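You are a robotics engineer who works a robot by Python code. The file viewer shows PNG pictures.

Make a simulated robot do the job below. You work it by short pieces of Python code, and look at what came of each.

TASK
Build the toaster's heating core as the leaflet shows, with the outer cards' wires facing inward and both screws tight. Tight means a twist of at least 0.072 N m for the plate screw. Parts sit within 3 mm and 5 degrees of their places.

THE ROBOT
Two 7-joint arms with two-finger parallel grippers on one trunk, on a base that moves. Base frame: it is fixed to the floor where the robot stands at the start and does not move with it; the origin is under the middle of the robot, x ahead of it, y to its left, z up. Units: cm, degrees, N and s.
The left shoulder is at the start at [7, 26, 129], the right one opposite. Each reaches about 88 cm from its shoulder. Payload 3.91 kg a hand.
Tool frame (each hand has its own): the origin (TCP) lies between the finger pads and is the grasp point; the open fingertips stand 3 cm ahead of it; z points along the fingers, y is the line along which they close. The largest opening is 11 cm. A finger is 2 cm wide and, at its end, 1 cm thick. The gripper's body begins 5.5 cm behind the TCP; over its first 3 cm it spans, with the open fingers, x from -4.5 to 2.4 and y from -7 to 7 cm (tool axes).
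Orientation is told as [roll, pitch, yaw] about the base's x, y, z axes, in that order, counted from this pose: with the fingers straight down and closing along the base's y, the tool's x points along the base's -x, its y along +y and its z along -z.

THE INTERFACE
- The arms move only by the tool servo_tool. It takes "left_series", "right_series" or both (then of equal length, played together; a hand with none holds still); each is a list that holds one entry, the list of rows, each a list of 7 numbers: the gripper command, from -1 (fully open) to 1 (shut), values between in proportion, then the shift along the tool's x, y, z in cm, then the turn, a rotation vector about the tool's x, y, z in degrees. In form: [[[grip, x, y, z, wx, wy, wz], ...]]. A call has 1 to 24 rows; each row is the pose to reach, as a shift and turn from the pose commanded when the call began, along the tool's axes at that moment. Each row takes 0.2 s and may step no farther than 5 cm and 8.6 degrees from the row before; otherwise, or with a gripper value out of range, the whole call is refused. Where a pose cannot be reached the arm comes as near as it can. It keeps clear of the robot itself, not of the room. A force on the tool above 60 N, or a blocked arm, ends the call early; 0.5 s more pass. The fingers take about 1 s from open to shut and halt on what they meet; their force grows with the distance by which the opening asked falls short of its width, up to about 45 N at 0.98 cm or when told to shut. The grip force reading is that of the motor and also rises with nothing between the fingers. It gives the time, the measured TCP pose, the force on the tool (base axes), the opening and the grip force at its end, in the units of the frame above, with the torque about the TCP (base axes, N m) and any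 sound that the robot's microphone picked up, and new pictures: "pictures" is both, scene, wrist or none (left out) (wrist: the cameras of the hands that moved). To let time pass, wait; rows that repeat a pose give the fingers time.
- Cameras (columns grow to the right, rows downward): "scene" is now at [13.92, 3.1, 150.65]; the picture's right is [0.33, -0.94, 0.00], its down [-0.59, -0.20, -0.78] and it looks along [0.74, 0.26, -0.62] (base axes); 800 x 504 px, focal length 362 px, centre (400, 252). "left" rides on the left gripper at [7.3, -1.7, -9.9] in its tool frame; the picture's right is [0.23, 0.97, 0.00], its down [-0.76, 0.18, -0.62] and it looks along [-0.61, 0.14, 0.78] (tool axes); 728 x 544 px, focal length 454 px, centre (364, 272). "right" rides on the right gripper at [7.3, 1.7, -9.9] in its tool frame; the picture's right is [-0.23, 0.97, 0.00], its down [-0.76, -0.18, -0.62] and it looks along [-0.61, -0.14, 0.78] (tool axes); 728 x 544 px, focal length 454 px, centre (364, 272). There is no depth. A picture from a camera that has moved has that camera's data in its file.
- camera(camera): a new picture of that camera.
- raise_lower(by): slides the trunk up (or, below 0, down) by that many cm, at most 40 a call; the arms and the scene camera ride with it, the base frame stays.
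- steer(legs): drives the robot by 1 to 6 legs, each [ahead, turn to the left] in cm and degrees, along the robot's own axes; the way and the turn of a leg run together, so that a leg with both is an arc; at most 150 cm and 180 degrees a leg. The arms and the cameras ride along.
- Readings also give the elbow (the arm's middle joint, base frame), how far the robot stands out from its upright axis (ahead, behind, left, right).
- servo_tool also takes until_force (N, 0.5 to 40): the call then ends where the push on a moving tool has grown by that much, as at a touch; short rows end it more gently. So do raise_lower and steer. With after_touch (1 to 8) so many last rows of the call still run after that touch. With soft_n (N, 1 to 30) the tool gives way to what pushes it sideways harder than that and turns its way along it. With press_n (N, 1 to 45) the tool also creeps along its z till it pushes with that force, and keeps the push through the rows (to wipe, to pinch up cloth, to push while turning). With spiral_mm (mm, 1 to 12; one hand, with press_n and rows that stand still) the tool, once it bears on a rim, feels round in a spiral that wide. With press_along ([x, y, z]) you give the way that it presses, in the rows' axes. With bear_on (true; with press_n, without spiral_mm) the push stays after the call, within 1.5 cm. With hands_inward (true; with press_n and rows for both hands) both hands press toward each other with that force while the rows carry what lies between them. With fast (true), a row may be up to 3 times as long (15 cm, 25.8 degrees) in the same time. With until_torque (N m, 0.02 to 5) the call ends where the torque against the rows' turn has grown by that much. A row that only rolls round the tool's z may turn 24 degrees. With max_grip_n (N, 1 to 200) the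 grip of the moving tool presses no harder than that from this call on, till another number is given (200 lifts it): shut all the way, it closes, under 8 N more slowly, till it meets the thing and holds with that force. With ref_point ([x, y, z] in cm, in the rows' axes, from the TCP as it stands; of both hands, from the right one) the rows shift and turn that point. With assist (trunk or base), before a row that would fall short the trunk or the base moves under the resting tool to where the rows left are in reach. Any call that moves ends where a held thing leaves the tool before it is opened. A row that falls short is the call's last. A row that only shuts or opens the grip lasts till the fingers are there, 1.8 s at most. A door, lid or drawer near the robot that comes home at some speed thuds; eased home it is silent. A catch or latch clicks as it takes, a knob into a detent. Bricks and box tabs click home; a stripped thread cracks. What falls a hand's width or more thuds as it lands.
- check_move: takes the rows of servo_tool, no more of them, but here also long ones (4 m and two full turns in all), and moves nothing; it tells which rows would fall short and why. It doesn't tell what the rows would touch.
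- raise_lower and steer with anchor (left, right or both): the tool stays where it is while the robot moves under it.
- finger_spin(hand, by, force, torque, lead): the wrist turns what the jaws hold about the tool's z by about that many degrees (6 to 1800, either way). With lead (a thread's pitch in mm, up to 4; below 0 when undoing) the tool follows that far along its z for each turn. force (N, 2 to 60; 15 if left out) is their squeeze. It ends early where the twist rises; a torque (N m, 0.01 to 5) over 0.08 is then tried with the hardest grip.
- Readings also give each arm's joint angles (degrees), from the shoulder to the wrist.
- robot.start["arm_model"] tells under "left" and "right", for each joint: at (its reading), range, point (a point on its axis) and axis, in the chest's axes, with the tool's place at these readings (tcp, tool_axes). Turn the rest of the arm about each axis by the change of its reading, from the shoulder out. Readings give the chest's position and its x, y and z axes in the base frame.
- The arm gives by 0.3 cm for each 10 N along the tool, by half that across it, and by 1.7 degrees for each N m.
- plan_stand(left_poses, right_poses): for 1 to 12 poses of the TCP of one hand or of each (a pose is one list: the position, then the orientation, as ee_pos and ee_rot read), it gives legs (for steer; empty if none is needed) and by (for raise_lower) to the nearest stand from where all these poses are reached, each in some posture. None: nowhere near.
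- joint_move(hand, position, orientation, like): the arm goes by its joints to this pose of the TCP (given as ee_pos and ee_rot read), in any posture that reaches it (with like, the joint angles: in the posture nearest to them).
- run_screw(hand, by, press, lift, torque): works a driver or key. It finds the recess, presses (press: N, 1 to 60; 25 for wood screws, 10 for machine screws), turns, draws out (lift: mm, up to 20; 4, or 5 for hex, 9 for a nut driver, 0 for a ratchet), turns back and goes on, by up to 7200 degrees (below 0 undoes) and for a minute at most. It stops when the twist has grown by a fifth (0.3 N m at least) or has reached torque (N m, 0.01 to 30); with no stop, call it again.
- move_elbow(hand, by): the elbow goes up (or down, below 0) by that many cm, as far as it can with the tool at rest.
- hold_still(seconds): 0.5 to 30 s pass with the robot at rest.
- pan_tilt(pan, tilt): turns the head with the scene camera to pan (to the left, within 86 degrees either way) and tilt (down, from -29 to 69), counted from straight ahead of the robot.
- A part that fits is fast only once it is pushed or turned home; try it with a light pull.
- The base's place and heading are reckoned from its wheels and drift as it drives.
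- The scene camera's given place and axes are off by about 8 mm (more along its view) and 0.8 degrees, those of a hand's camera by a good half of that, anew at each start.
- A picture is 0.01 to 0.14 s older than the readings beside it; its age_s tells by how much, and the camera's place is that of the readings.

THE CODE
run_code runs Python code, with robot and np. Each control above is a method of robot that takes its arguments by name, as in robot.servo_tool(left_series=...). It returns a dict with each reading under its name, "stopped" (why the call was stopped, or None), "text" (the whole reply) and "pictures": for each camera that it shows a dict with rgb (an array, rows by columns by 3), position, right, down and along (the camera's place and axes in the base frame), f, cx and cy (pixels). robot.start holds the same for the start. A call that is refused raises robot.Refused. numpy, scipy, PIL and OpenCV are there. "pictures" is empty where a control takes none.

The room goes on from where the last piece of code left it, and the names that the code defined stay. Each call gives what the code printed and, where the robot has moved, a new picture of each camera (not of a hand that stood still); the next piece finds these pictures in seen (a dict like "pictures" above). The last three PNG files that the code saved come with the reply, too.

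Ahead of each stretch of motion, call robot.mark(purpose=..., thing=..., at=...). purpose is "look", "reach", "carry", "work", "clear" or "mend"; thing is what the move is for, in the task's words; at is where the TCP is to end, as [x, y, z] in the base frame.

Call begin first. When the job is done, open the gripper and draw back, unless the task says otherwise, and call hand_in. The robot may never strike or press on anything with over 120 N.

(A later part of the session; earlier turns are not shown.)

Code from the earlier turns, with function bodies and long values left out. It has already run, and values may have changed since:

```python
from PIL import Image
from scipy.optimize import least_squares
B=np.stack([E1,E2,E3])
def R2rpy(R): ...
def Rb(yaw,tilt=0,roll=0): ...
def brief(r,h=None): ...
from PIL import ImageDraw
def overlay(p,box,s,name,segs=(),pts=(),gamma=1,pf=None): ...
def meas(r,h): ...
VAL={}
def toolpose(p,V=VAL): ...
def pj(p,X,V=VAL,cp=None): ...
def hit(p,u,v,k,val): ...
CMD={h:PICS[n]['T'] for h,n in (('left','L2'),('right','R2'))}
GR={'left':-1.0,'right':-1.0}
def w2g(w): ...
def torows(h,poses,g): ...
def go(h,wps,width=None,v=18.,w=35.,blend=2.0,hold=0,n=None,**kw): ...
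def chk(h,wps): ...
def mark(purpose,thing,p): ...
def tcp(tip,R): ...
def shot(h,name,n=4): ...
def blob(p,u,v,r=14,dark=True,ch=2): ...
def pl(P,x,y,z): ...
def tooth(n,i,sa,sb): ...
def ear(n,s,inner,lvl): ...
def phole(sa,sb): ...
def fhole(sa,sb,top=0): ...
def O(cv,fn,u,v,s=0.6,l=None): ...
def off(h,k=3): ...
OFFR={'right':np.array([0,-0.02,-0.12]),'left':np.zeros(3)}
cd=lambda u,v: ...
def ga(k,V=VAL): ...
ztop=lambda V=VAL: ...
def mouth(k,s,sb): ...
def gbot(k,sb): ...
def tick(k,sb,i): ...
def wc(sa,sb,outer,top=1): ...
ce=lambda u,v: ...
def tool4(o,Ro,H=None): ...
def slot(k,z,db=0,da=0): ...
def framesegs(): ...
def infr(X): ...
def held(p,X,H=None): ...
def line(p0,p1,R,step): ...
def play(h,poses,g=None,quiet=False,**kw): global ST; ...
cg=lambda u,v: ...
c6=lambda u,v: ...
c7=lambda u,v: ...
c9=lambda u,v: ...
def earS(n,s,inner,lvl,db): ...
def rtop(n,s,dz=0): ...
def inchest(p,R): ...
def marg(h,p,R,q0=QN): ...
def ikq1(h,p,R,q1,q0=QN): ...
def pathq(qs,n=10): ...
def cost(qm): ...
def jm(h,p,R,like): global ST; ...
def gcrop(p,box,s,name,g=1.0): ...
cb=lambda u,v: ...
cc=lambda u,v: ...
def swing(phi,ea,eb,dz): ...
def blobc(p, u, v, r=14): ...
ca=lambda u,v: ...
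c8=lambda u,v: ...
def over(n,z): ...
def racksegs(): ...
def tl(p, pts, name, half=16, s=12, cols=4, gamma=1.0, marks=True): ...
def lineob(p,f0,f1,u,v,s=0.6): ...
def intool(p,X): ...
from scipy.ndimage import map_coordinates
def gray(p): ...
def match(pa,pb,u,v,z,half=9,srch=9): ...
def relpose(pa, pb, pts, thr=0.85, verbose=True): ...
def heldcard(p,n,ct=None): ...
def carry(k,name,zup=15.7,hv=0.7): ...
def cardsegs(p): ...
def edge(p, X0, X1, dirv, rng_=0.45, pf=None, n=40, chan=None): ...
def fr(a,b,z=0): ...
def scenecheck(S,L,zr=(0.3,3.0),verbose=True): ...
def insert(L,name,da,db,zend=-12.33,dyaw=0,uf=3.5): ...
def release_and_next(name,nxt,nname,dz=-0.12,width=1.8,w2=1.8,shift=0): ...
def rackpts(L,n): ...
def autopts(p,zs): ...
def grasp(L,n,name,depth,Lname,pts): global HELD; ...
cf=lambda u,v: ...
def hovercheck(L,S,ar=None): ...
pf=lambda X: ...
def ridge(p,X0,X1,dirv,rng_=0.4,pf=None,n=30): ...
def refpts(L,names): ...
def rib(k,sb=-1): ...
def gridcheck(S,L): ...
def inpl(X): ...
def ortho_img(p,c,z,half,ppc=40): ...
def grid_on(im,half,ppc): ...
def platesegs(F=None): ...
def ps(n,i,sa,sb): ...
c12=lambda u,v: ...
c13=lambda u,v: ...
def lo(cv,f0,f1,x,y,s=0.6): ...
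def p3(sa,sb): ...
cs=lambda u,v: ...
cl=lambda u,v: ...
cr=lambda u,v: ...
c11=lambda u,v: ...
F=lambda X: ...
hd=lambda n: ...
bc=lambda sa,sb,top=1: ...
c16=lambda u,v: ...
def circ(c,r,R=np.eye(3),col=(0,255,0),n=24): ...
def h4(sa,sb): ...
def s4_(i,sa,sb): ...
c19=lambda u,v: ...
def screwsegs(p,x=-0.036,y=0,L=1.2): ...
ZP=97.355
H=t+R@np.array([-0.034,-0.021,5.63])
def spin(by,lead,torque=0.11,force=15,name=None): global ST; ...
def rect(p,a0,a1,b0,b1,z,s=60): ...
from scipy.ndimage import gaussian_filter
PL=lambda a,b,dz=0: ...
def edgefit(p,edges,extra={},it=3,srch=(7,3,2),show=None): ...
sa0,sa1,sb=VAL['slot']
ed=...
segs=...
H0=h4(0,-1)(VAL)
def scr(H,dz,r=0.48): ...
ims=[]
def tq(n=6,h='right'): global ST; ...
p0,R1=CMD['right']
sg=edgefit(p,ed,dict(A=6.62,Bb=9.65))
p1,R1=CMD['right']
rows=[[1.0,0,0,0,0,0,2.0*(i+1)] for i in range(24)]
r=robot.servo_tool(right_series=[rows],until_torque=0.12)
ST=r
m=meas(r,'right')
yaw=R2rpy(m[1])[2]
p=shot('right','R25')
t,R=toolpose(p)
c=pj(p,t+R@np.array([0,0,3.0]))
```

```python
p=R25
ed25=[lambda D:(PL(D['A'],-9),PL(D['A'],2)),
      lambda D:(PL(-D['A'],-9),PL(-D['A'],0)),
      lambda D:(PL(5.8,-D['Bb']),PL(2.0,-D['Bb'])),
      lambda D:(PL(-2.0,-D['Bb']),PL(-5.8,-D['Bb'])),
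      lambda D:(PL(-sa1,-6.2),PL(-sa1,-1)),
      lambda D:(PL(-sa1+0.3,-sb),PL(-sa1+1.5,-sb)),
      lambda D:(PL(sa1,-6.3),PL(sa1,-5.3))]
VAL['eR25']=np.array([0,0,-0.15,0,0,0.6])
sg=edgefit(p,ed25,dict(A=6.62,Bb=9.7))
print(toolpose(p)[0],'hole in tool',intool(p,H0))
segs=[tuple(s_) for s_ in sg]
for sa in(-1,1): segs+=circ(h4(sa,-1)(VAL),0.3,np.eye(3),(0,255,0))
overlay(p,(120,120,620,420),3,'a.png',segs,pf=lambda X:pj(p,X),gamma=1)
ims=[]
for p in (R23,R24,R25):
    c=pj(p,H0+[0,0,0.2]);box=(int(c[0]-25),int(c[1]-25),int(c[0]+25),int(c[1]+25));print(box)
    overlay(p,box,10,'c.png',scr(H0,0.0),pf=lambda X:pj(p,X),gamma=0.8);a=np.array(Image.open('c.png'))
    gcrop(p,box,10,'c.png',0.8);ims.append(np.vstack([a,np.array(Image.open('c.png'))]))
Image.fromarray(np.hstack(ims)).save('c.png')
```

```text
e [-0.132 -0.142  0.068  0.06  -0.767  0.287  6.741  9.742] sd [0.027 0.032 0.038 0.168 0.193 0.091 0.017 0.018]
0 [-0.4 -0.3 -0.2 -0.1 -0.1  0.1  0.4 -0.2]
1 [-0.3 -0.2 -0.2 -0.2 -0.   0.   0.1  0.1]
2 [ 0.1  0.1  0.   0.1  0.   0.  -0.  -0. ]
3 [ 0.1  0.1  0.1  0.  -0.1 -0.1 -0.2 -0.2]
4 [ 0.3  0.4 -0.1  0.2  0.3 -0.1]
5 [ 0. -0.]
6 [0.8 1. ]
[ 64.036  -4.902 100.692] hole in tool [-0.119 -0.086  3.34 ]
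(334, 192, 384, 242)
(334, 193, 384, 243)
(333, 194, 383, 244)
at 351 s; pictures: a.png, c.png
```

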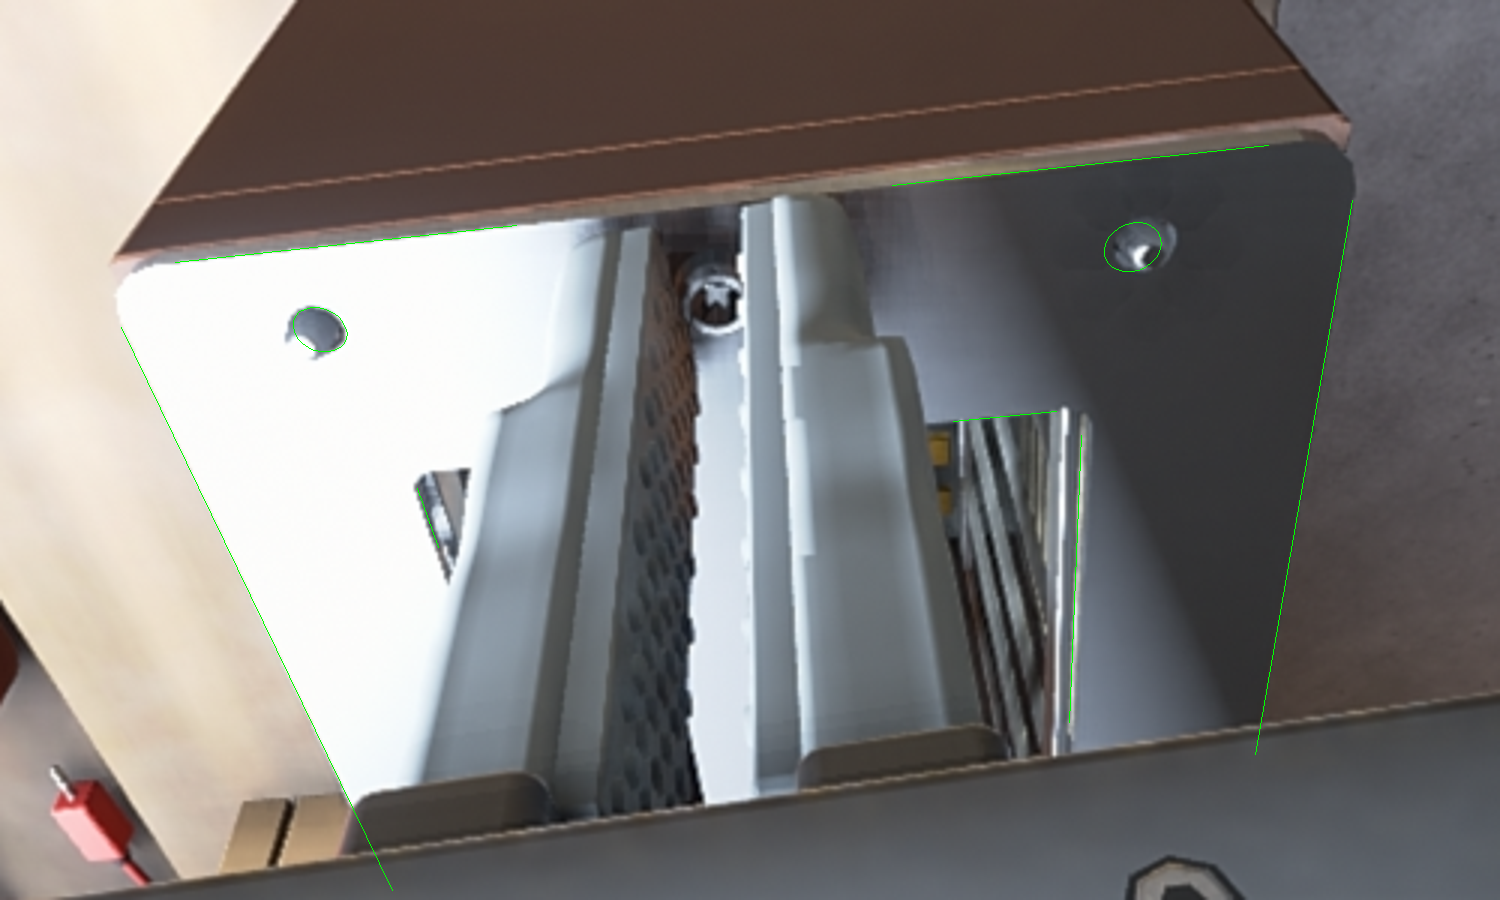

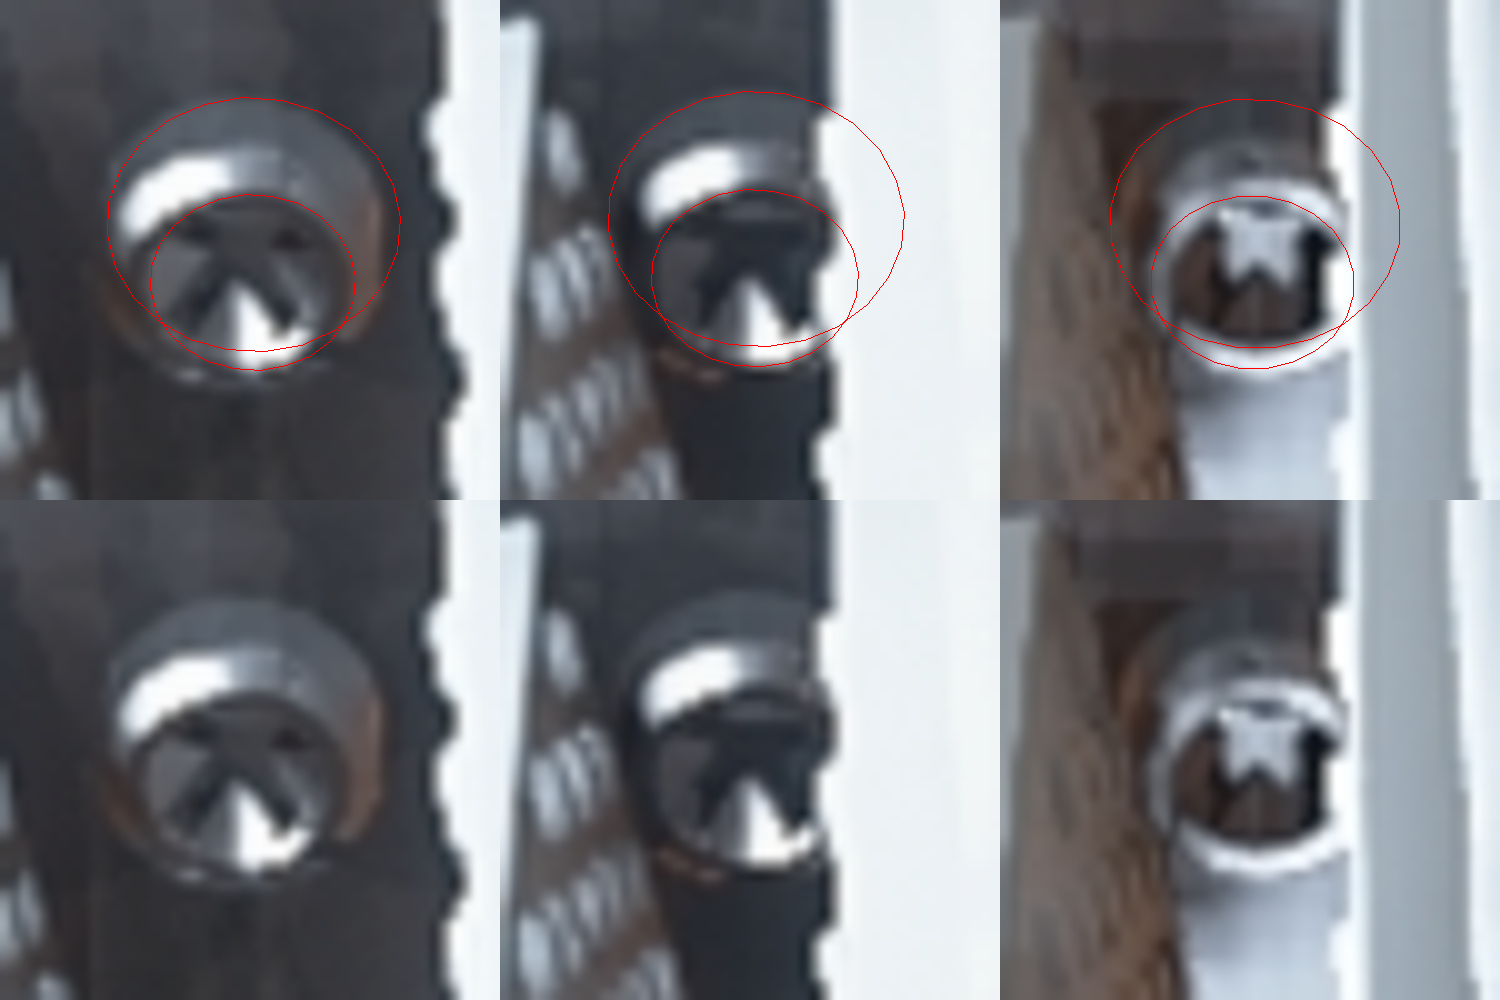

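```python
p1,R1=CMD['right']
d=np.array([0.035,0.027,0.07]);dt=R1.T@d
mark('work','screw',p1+d+OFFR['right'])
N=12
rows=[[1.0]+[float(x) for x in dt*min(1,(i+1)/3)]+[0,0,5.0*(i+1)] for i in range(N)]
r=robot.servo_tool(right_series=[rows],until_torque=0.12);ST=r;brief(r,'right')
print([l for l in r['text'].split('\n') if not l.startswith(('left_','right_','time_s','trunk','robot x','stands','chest','head'))])
m=meas(r,'right');yaw=R2rpy(m[1])[2];CMD['right']=(p1+d,Rb(yaw,0))
T1=tq(3)
p=shot('right','R26')
t,R=toolpose(p);c=pj(p,t+R@np.array([0,0,3.0]))
gcrop(p,(int(c[0]-60),int(c[1]-60),int(c[0]+60),int(c[1]+60)),8,'b.png',0.8)
```

```text
right board pos [ 64.152  -4.691 100.73 ] rpy [-0.5  0.1 91.4] F [ 0.552 -0.587  0.7  ] T [ 0.01  -0.035 -0.02 ] w 0.78 gf 29.5 q [113.5, 14.1, -107.6, 115.5, -69.9, 15.3, 107.2]
 t 351.4 stopped stopped in row 3 (right hand): the torque grew by the amount asked; the commanded pose is now the measured one chest [17.98, 3.93, 119.96] [0.0, 0.0002, 1.0] []
["right joints allow a turn about the tool's z of: [60.0, -280.0]", 'stopped in row 3 (right hand): the torque grew by the amount asked; the commanded pose is now the measured one']
Tz [ 0.    0.01 -0.01] mean T [-0.02   0.017  0.   ] F [-0.58 -0.32  0.42]
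R26 cam-cmd [ 0.304 -0.29  -0.111] [-0.079 -0.329 -0.014] tcp-cmd [ 0.271 -0.267 -0.03 ]
at 353 s; pictures: scene, right, b.png
```

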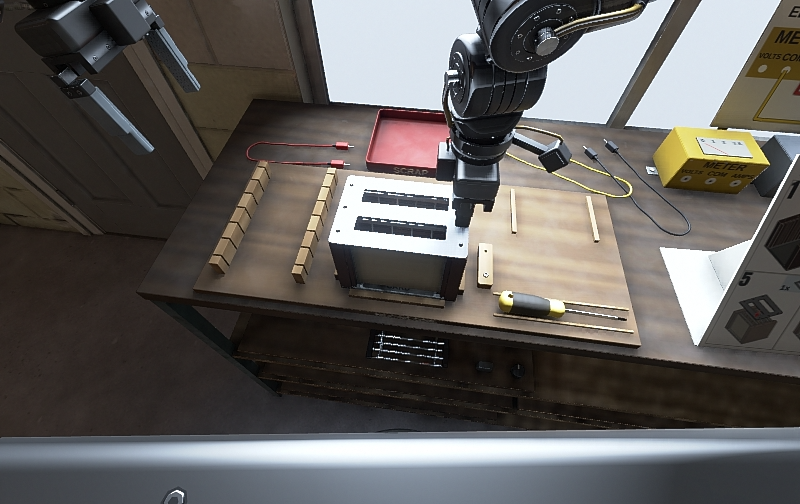

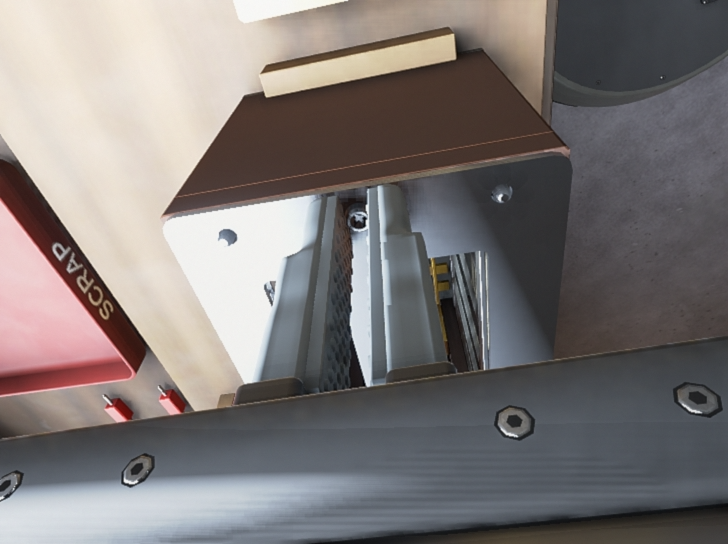

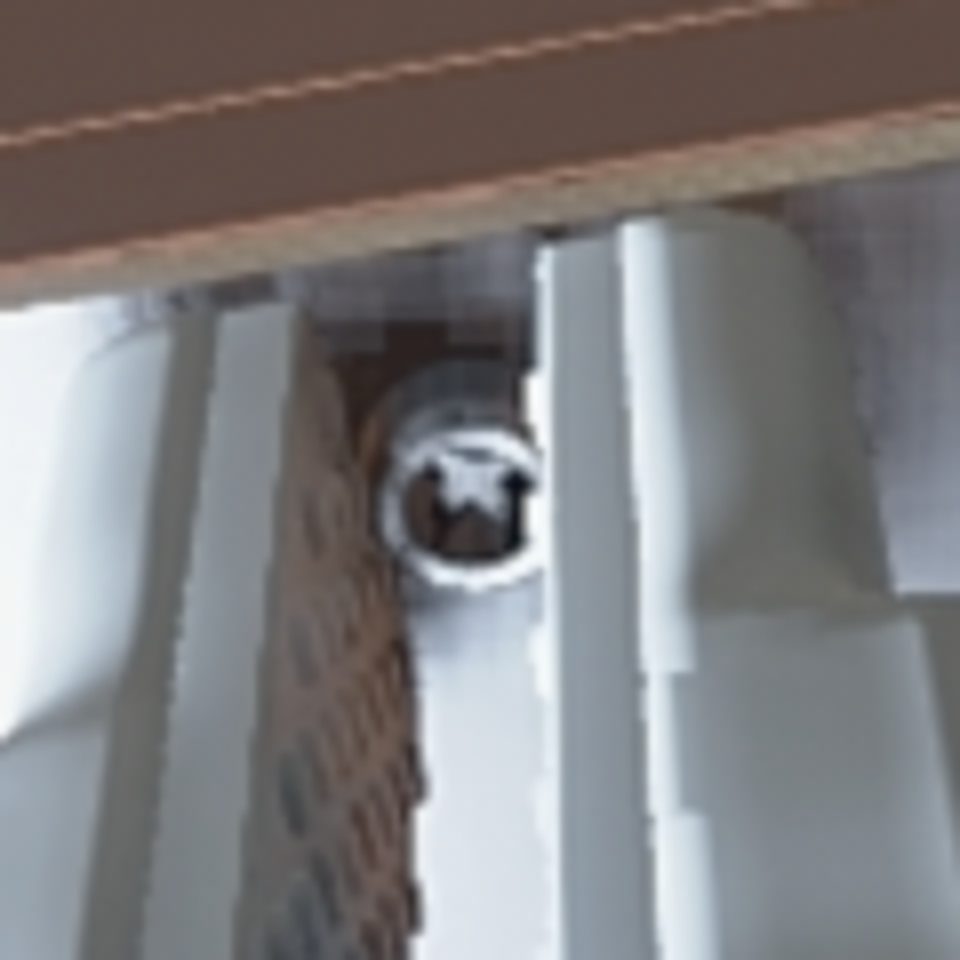

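```python
p1,R1=CMD['right']
mark('work','screw',p1+OFFR['right'])
rows=[[1.0,0,0,0,0,0,2.0*(i+1)] for i in range(24)]
r=robot.servo_tool(right_series=[rows],until_torque=0.12);ST=r;brief(r,'right')
print([l for l in r['text'].split('\n') if not l.startswith(('left_','right_','time_s','trunk','robot x','stands','chest','head'))])
m=meas(r,'right');yaw=R2rpy(m[1])[2];CMD['right']=(p1,Rb(yaw,0))
T1=tq(3)
p=shot('right','R27')
t,R=toolpose(p);c=pj(p,t+R@np.array([0,0,3.0]))
gcrop(p,(int(c[0]-60),int(c[1]-60),int(c[0]+60),int(c[1]+60)),8,'b.png',0.8)
```

```text
right board pos [ 64.188  -4.744 100.73 ] rpy [-0.4 -0.6 43.7] F [2.739 1.777 0.1  ] T [ 0.027 -0.05   0.03 ] w 0.78 gf 29.0 q [113.8, 14.2, -107.9, 116.0, -69.5, 15.0, 155.3]
 t 359.6 stopped None chest [18.05, 3.94, 119.95] [0.0005, 0.0003, 1.0] []
["right joints allow a turn about the tool's z of: [10.0, -330.0]"]
Tz [-0.02 -0.02  0.03] mean T [ 0.027 -0.003 -0.003] F [2.64 0.42 0.73]
R27 cam-cmd [ 0.226 -0.365 -0.176] [ 0.064 -0.703 -0.085] tcp-cmd [ 0.298 -0.317 -0.03 ]
at 361 s; pictures: scene, right, b.png
```

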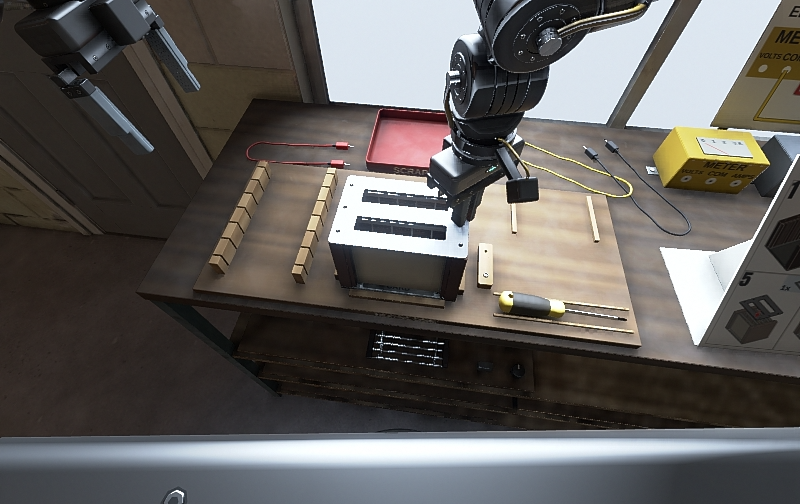

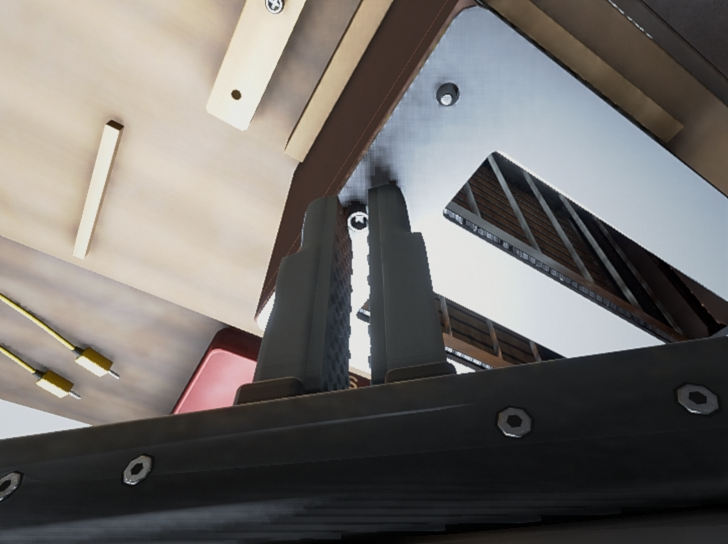

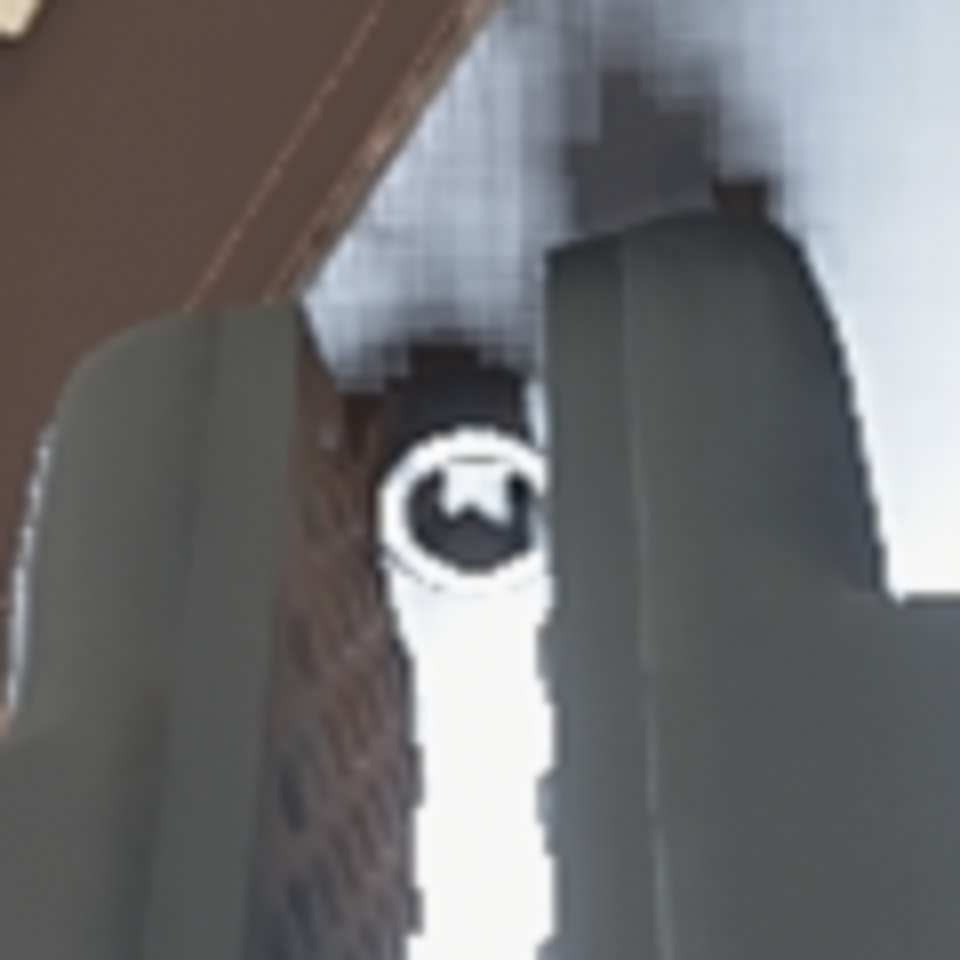

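```python
p=R27
ed27=[lambda D:(PL(-D['A'],-8.8),PL(-D['A'],3)),
      lambda D:(PL(-1.0,-D['Bb']),PL(-5.8,-D['Bb'])),
      lambda D:(PL(-sa1,-6.2),PL(-sa1,4)),
      lambda D:(PL(-sa1+0.3,-sb),PL(-sa0-0.3,-sb)),
      lambda D:(PL(-sa0,-6.2),PL(-sa0,4)),
      lambda D:(PL(sa0,-3),PL(sa0,0))]
VAL['eR27']=np.array([0,0,-0.15,0,0,0.6])
sg=edgefit(p,ed27,dict(A=6.62,Bb=9.7))
print(toolpose(p)[0],'hole in tool',intool(p,H0))
segs=[tuple(s_) for s_ in sg]
for sa in(-1,1): segs+=circ(h4(sa,-1)(VAL),0.3,np.eye(3),(0,255,0))
overlay(p,(228,0,728,400),3,'a.png',segs,pf=lambda X:pj(p,X),gamma=0.8)
c=pj(p,H0+[0,0,0.2]);box=(int(c[0]-25),int(c[1]-25),int(c[0]+25),int(c[1]+25));print(box)
overlay(p,box,12,'c.png',scr(H0,0.0),pf=lambda X:pj(p,X),gamma=0.8)
```

```text
e [-0.082 -0.153  0.075  0.138  0.37   0.286  6.741  9.777] sd [0.027 0.036 0.081 0.287 0.475 0.069 0.02  0.02 ]
0 [-0.2 -0.1 -0.   0.   0.1  0.2  0.4 -0.4]
1 [-0.5  0.1 -0.1  0.  -0.   0.1  0.   0.2]
2 [ 0.5  0.4  0.2  0.2  0.3  0.2  0.  -0.5]
3 [-0.1 -0.1  0.   0.2]
4 [-1.  -0.9 -0.8 -0.7 -0.6 -0.5 -0.4 -0.3]
5 [1.6 1.6 1.7 1.8]
[ 64.06   -4.918 100.732] hole in tool [-0.171  0.046  3.378]
(337, 194, 387, 244)
at 361 s; pictures: a.png, c.png
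```

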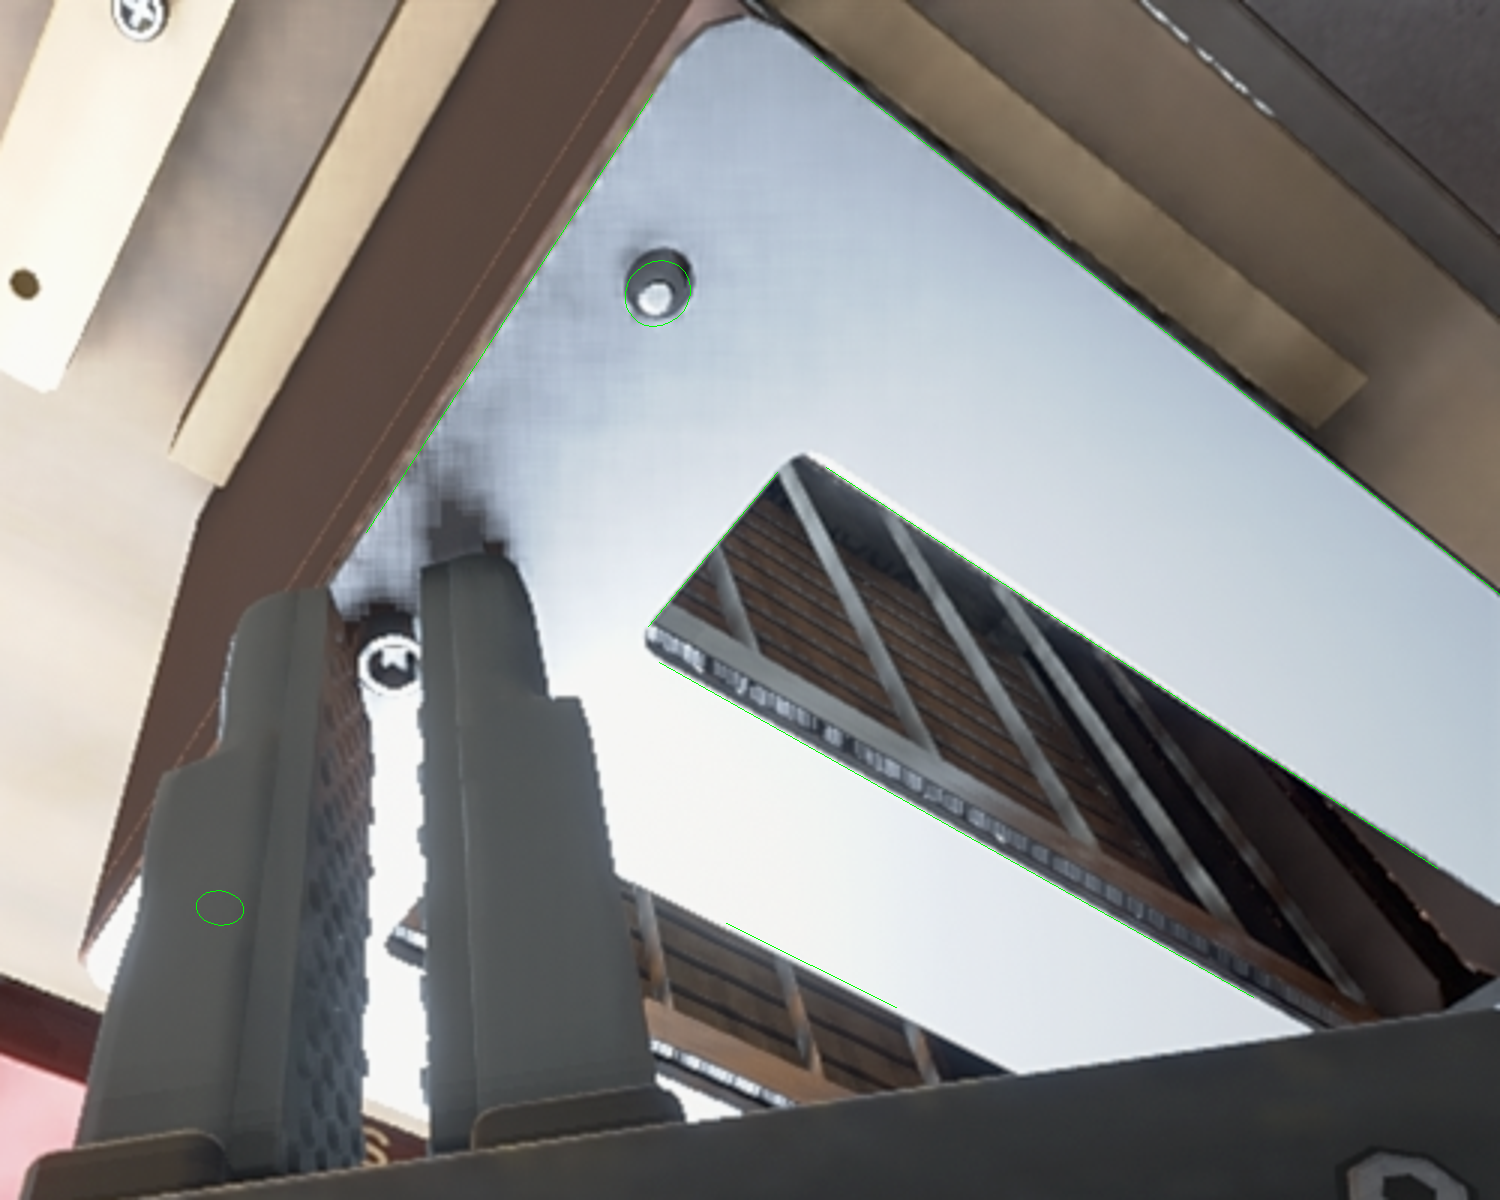

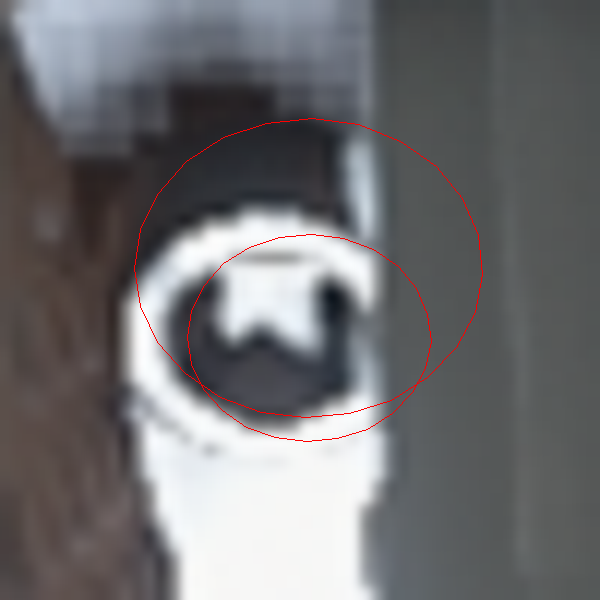

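```python
p1,R1=CMD['right']
y0=R2rpy(R1)[2]
p2=p1+np.array([0.02,0.0,-0.22])
mark('work','screw',p2+OFFR['right'])
go_=w2g(1.55)
ys=np.linspace(y0,180,8)[1:]
poses=[(p1,R1)]+[(p1,Rb(y,0)) for y in ys]+[((p1+p2)/2,Rb(180,0))]+[(p2,Rb(180,0))]*3
r=play('right',poses,g=go_)
print(r.get('right_mean force'))
p=shot('right','R28')
pts=[(290,153,ZP),(327,50,ZP+0.1),(465,90,85.6),(448,120,85.2),(486,115,85.2),(537,156,87.0),(495,175,84.0),(492,120,84.0),(412,160,85)]
relpose(R19,R28,pts);print(toolpose(R28)[0],intool(R28,H))
ims=[rect(q,62.5,69.5,-6.8,-1.8,ZP,110) for q in (R19,R21,R28)]
im=Image.fromarray(np.hstack(ims));d=ImageDraw.Draw(im)
for a in (64.19,68.71,65.55): d.line([(0,(69.5-a)*110),(im.width,(69.5-a)*110)],fill=(0,255,0))
for i in range(3):
    for b in (-4.75,-2.65,-5.77):
        x=i*ims[0].shape[1]+(-1.8-b)*110;d.line([(x,0),(x,im.height)],fill=(0,255,0))
im.save('a.png')
```

```text
right board pos [ 64.121  -4.723 100.72 ] rpy [   0.     0.2 -179.8] F [-1.586 -1.084  5.9  ] T [-0.022  0.101  0.03 ] w 1.59 gf 0.0 q [119.1, 12.0, -116.3, 116.1, -60.2, 17.2, 19.8]
 t 363.8 stopped None chest [17.82, 4.03, 120.05] [-0.0004, -0.0001, 1.0] []
  meas-goal [ 0.22  -0.299  0.18 ] [ 0.  -0.2  0.2]
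   ["right joints allow a turn about the tool's z of: [150.0, -200.0]"]
[-1.85, -1.35, 5.78]
R28 cam-cmd [ 0.091 -0.338  0.01 ] [-0.014 -0.078  0.214] tcp-cmd [ 0.22  -0.299  0.18 ]
7 matches [np.float64(0.98), np.float64(0.98), np.float64(0.99), np.float64(0.99), np.float64(0.99), np.float64(0.98), np.float64(0.98)] res [-0.3 -0.   0.5  0.3  0.6  0.   0.4  0.3 -0.3 -0.  -0.2 -0.5  0.1 -0.1] 
 e [ 0.179 -0.05   0.209 -0.072 -0.001  0.015] +- [0.022 0.02  0.071]
[ 64.235  -4.793 100.843] [-0.074 -0.048  3.491]
at 364 s; pictures: scene, right, a.png
```

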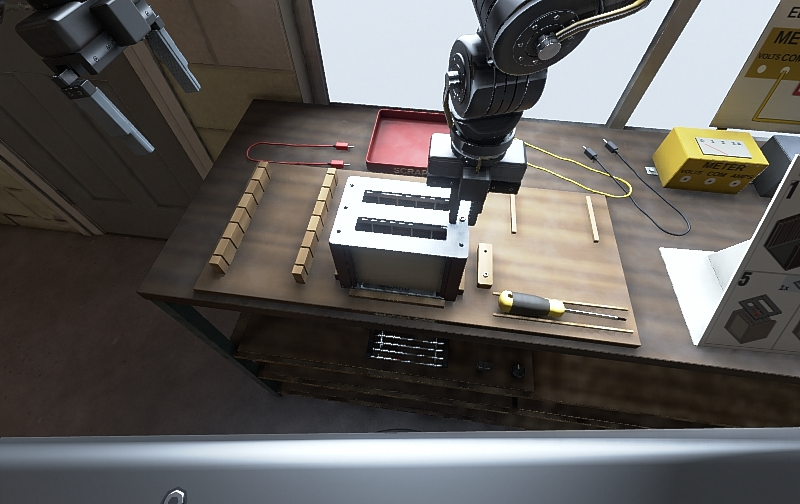

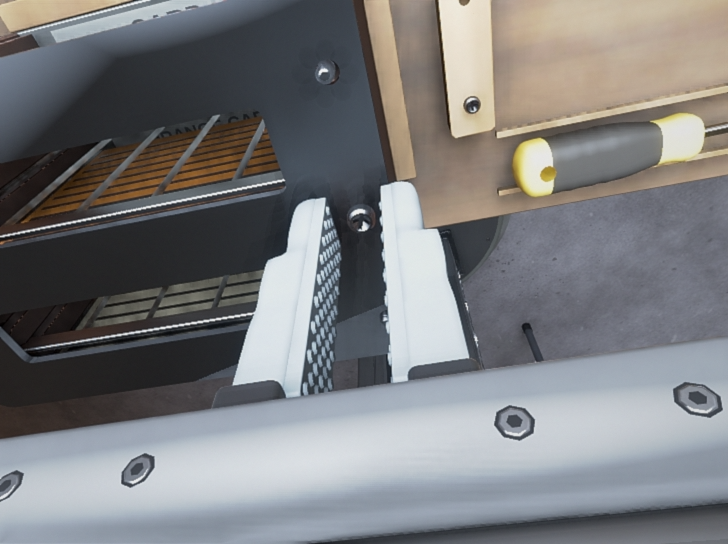

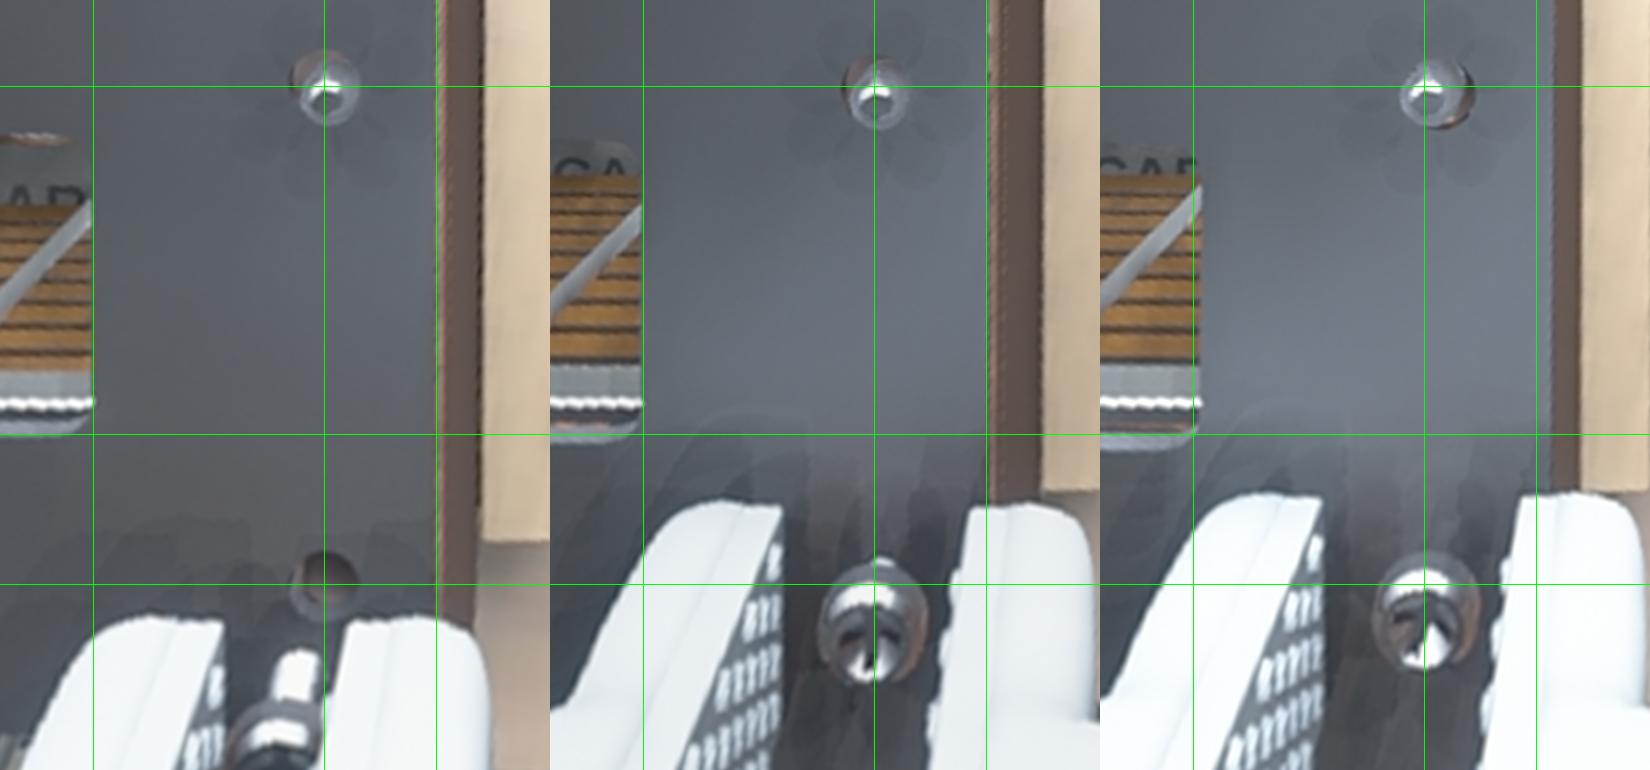

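```python
p2,R2=CMD['right']
p3=p2+np.array([-0.04,0.0,0.27])
mark('work','screw',p3+OFFR['right'])
r=play('right',[(p3,R2)]*3)
print(r.get('right_mean force'))
p=shot('right','R29');relpose(R28,R29,[(285,175,ZP),(327,72,ZP+0.1),(262,117,ZP),(472,104,85.6),(455,136,85.2),(493,131,85.2),(548,174,87.0),(499,192,84.0),(497,137,84.0),(414,176,85)]);print(toolpose(R29)[0]-toolpose(R28)[0])
r=spin(1080,0.05,name='R30')
```

```text
right board pos [ 64.112  -4.752 100.65 ] rpy [  0.1   0.3 180. ] F [-0.162  0.154 -0.3  ] T [-0.003 -0.01   0.   ] w 1.59 gf 0.0 q [119.3, 12.1, -116.1, 116.3, -60.3, 17.1, 20.2]
 t 364.5 stopped None chest [17.96, 3.98, 119.97] [0.0, 0.0002, 1.0] []
  meas-goal [ 0.251 -0.328 -0.16 ] [-0.1 -0.3 -0. ]
   ["right joints allow a turn about the tool's z of: [150.0, -190.0]"]
[0.08, 0.07, 0.12]
R29 cam-cmd [ 0.259 -0.198 -0.197] [ 0.003 -0.289  0.003] tcp-cmd [ 0.251 -0.328 -0.16 ]
10 matches [np.float64(0.99), np.float64(0.98), np.float64(0.99), np.float64(0.99), np.float64(1.0), np.float64(1.0), np.float64(0.99), np.float64(0.98), np.float64(0.99), np.float64(0.99)] res [ 0.  -0.1 -0.2 -0.   0.  -0.1 -0.1  0.1 -0.   0.1  0.1  0.1 -0.  -0.1  0.2  0.   0.1  0.   0.4  0.1] 
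 e [ 0.139 -0.085  0.296 -0.048  0.041  0.013] +- [0.012 0.012 0.034]
[0.02  0.02  0.084]
right board pos [ 64.239  -4.885 100.7  ] rpy [ -0.4   0.4 142.4] F [ 0.074 -0.441 -0.1  ] T [ 0.022  0.004 -0.01 ] w 1.44 gf 0.0 q [104.6, 15.9, -95.0, 114.6, -83.3, 11.8, 54.4]
 t 429.4 stopped None chest [17.86, 4.0, 120.23] [0.0001, 0.0001, 1.0] []
['fingers rolled: 561.0', 'strokes: 9']
R30 cam-cmd [ 0.163 -0.288 -0.041] [-0.037 -0.102  0.023] tcp-cmd [ 0.19 -0.23 -0.05]
at 429 s; pictures: scene, right, b.png
```

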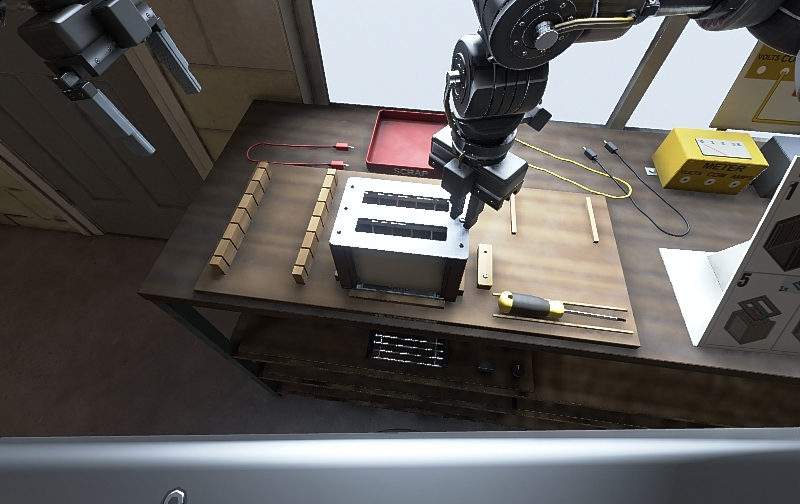

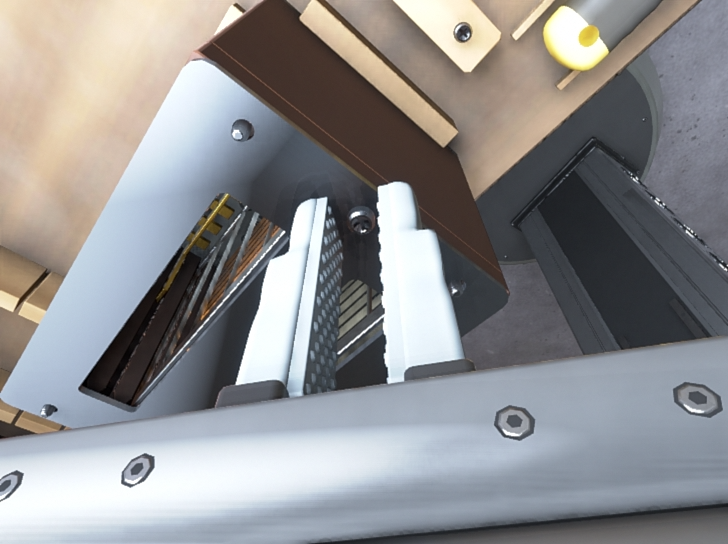

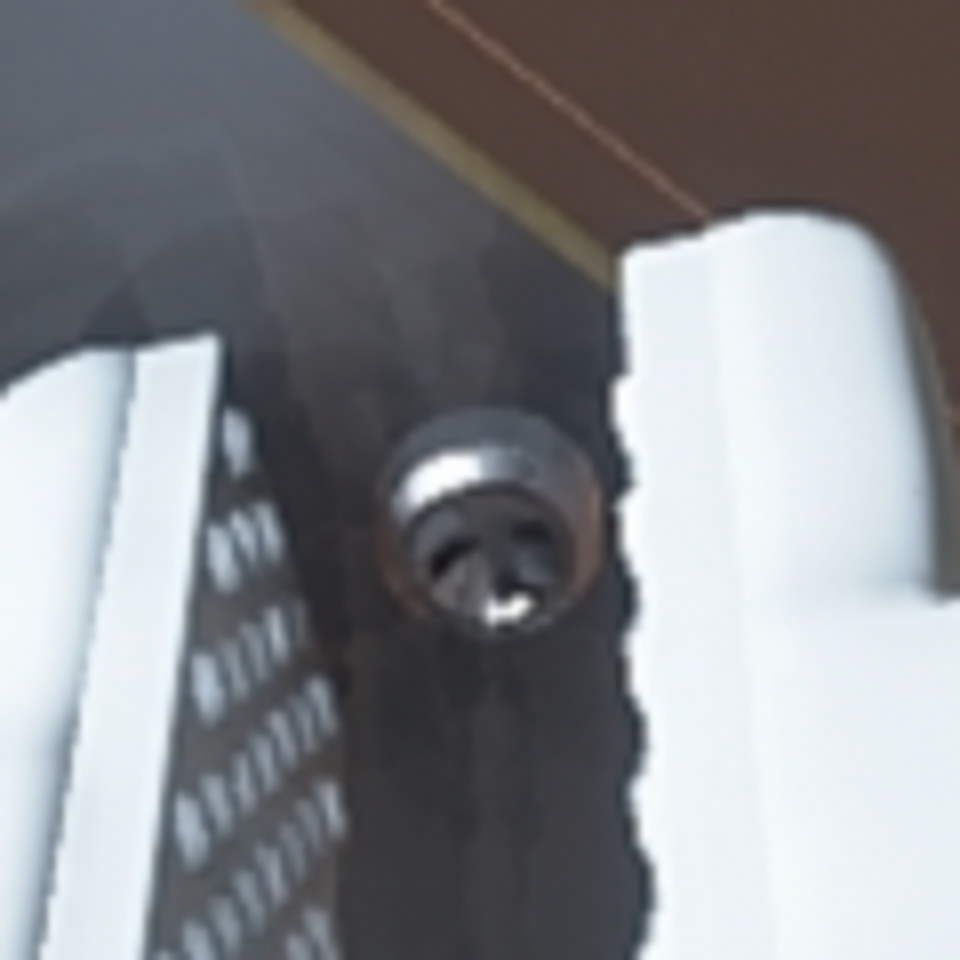

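```python
print(ST['text'].split('\n')[-4:])
pts=[(241,130,ZP+0.1),(198,60,ZP-0.1),(222,195,ZP),(72,388,ZP),(126,408,ZP),(456,291,ZP+0.1),(503,296,ZP-0.1),(355,284,ZP),(40,408,ZP+0.2),(205,48,ZP-0.3)]
VAL['eR30']=VAL['eR22'].copy()
relpose(R22,R30,pts,thr=0.8)
print(toolpose(R30)[0]-toolpose(R22)[0])
for z in (0.35,0.5):
    X,q,dx,sc=match(R22,R30,361,215,ZP+z,half=11,srch=5);print('head shift px',dx,sc,'-> dz',dx[1]/14.6)
ims=[rect(q,62.5,66,-6.8,-3,ZP,170) for q in (R22,R30)]
im=Image.fromarray(np.hstack(ims));d=ImageDraw.Draw(im)
for a in (64.17,64.65): d.line([(0,(66-a)*170),(im.width,(66-a)*170)],fill=(0,255,0))
for i in range(2):
    for b in (-4.75,-5.2):
        x=i*ims[0].shape[1]+(-3-b)*170;d.line([(x,0),(x,im.height)],fill=(0,255,0))
im.save('a.png')
```

```text
['chest axes: [[0.9059, 0.4234, -0.0001], [-0.4234, 0.9059, -0.0001], [0.0001, 0.0001, 1.0]]', 'head pan, tilt: [-0.1, 57.0]', 'fingers rolled: 561.0', 'strokes: 9']
9 matches [np.float64(0.94), np.float64(0.99), np.float64(0.88), np.float64(0.99), np.float64(0.97), np.float64(0.9), np.float64(0.93), np.float64(0.82), np.float64(0.99)] res [ 0.1 -0.2  0.3  0.5 -3.1 -0.4 -0.7 -0.   0.1  0.5  0.6 -1.4 -3.3 -0.3  1.1  0.6 -0.1  0.2] 
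 e [ 0.069  0.079 -0.075  0.112 -0.051  0.24 ] +- [0.01  0.014 0.036]
[-0.026 -0.039  0.186]
head shift px [0.618 0.545] 0.9648288488388062 -> dz 0.03734690685794779
head shift px [0.717 0.644] 0.9648078680038452 -> dz 0.044095738293373425
at 429 s; pictures: a.png
```

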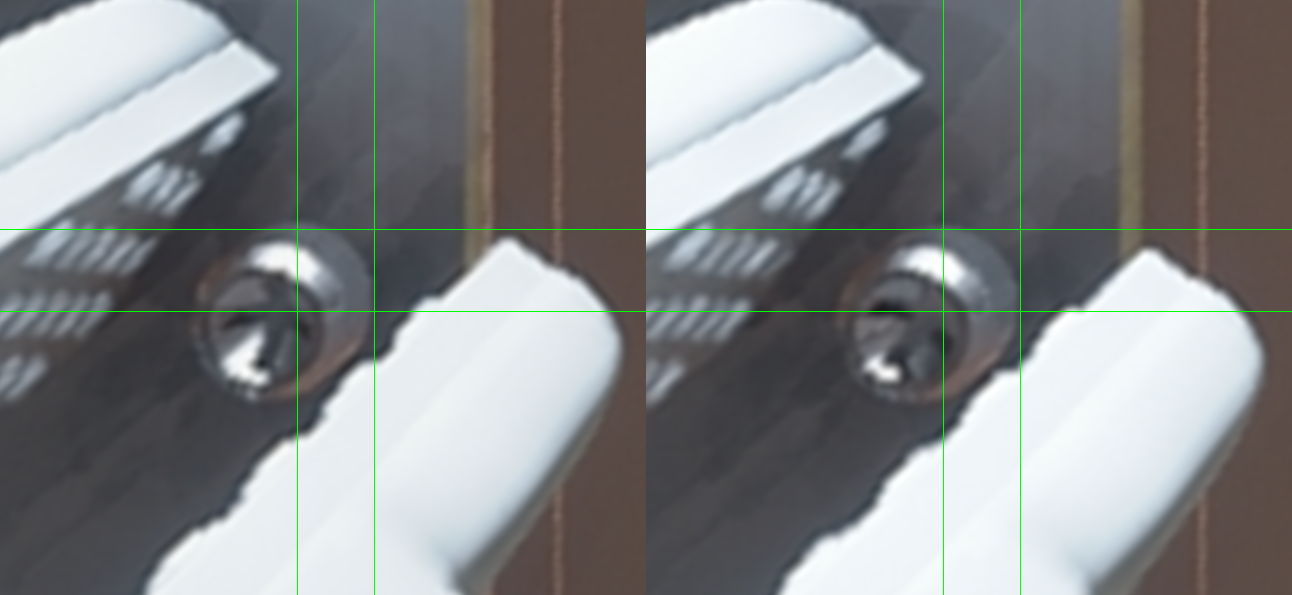

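```python
def headrect(p,u,v,z=ZP+0.45,r=0.6,s=300):
    X=hit(p,u,v,2,z);return rect(p,X[0]-r,X[0]+r,X[1]-r,X[1]+r,z,s)[:int(2*r*s)-1,:int(2*r*s)-1]
R30b=shot('right','R30b',n=12);VAL['eR30b']=VAL['eR30']+np.r_[R30['T'][0]-R30b['T'][0],0,0,0]
L_=[(R21,359.8,222),(R22,361.6,225),(R23,358.2,220),(R24,358.8,220.5),(R26,358.6,222),(R27,359.1,222.3),(R28,361,222.5),(R29,361,221),(R30,361.7,224),(R30b,361.7,224)]
ims=[]
for p,u,v in L_:
    im=Image.fromarray(headrect(p,u,v));d=ImageDraw.Draw(im);d.text((5,5),p['name']+' yaw %.0f'%R2rpy(toolpose(p)[1])[2],fill=(255,255,0));ims.append(np.array(im))
Image.fromarray(np.vstack([np.hstack(ims[:5]),np.hstack(ims[5:])])).save('a.png')
```

```text
R30b cam-cmd [ 0.163 -0.288 -0.041] [-0.037 -0.102  0.023] tcp-cmd [ 0.19 -0.23 -0.05]
at 429 s; pictures: a.png
```

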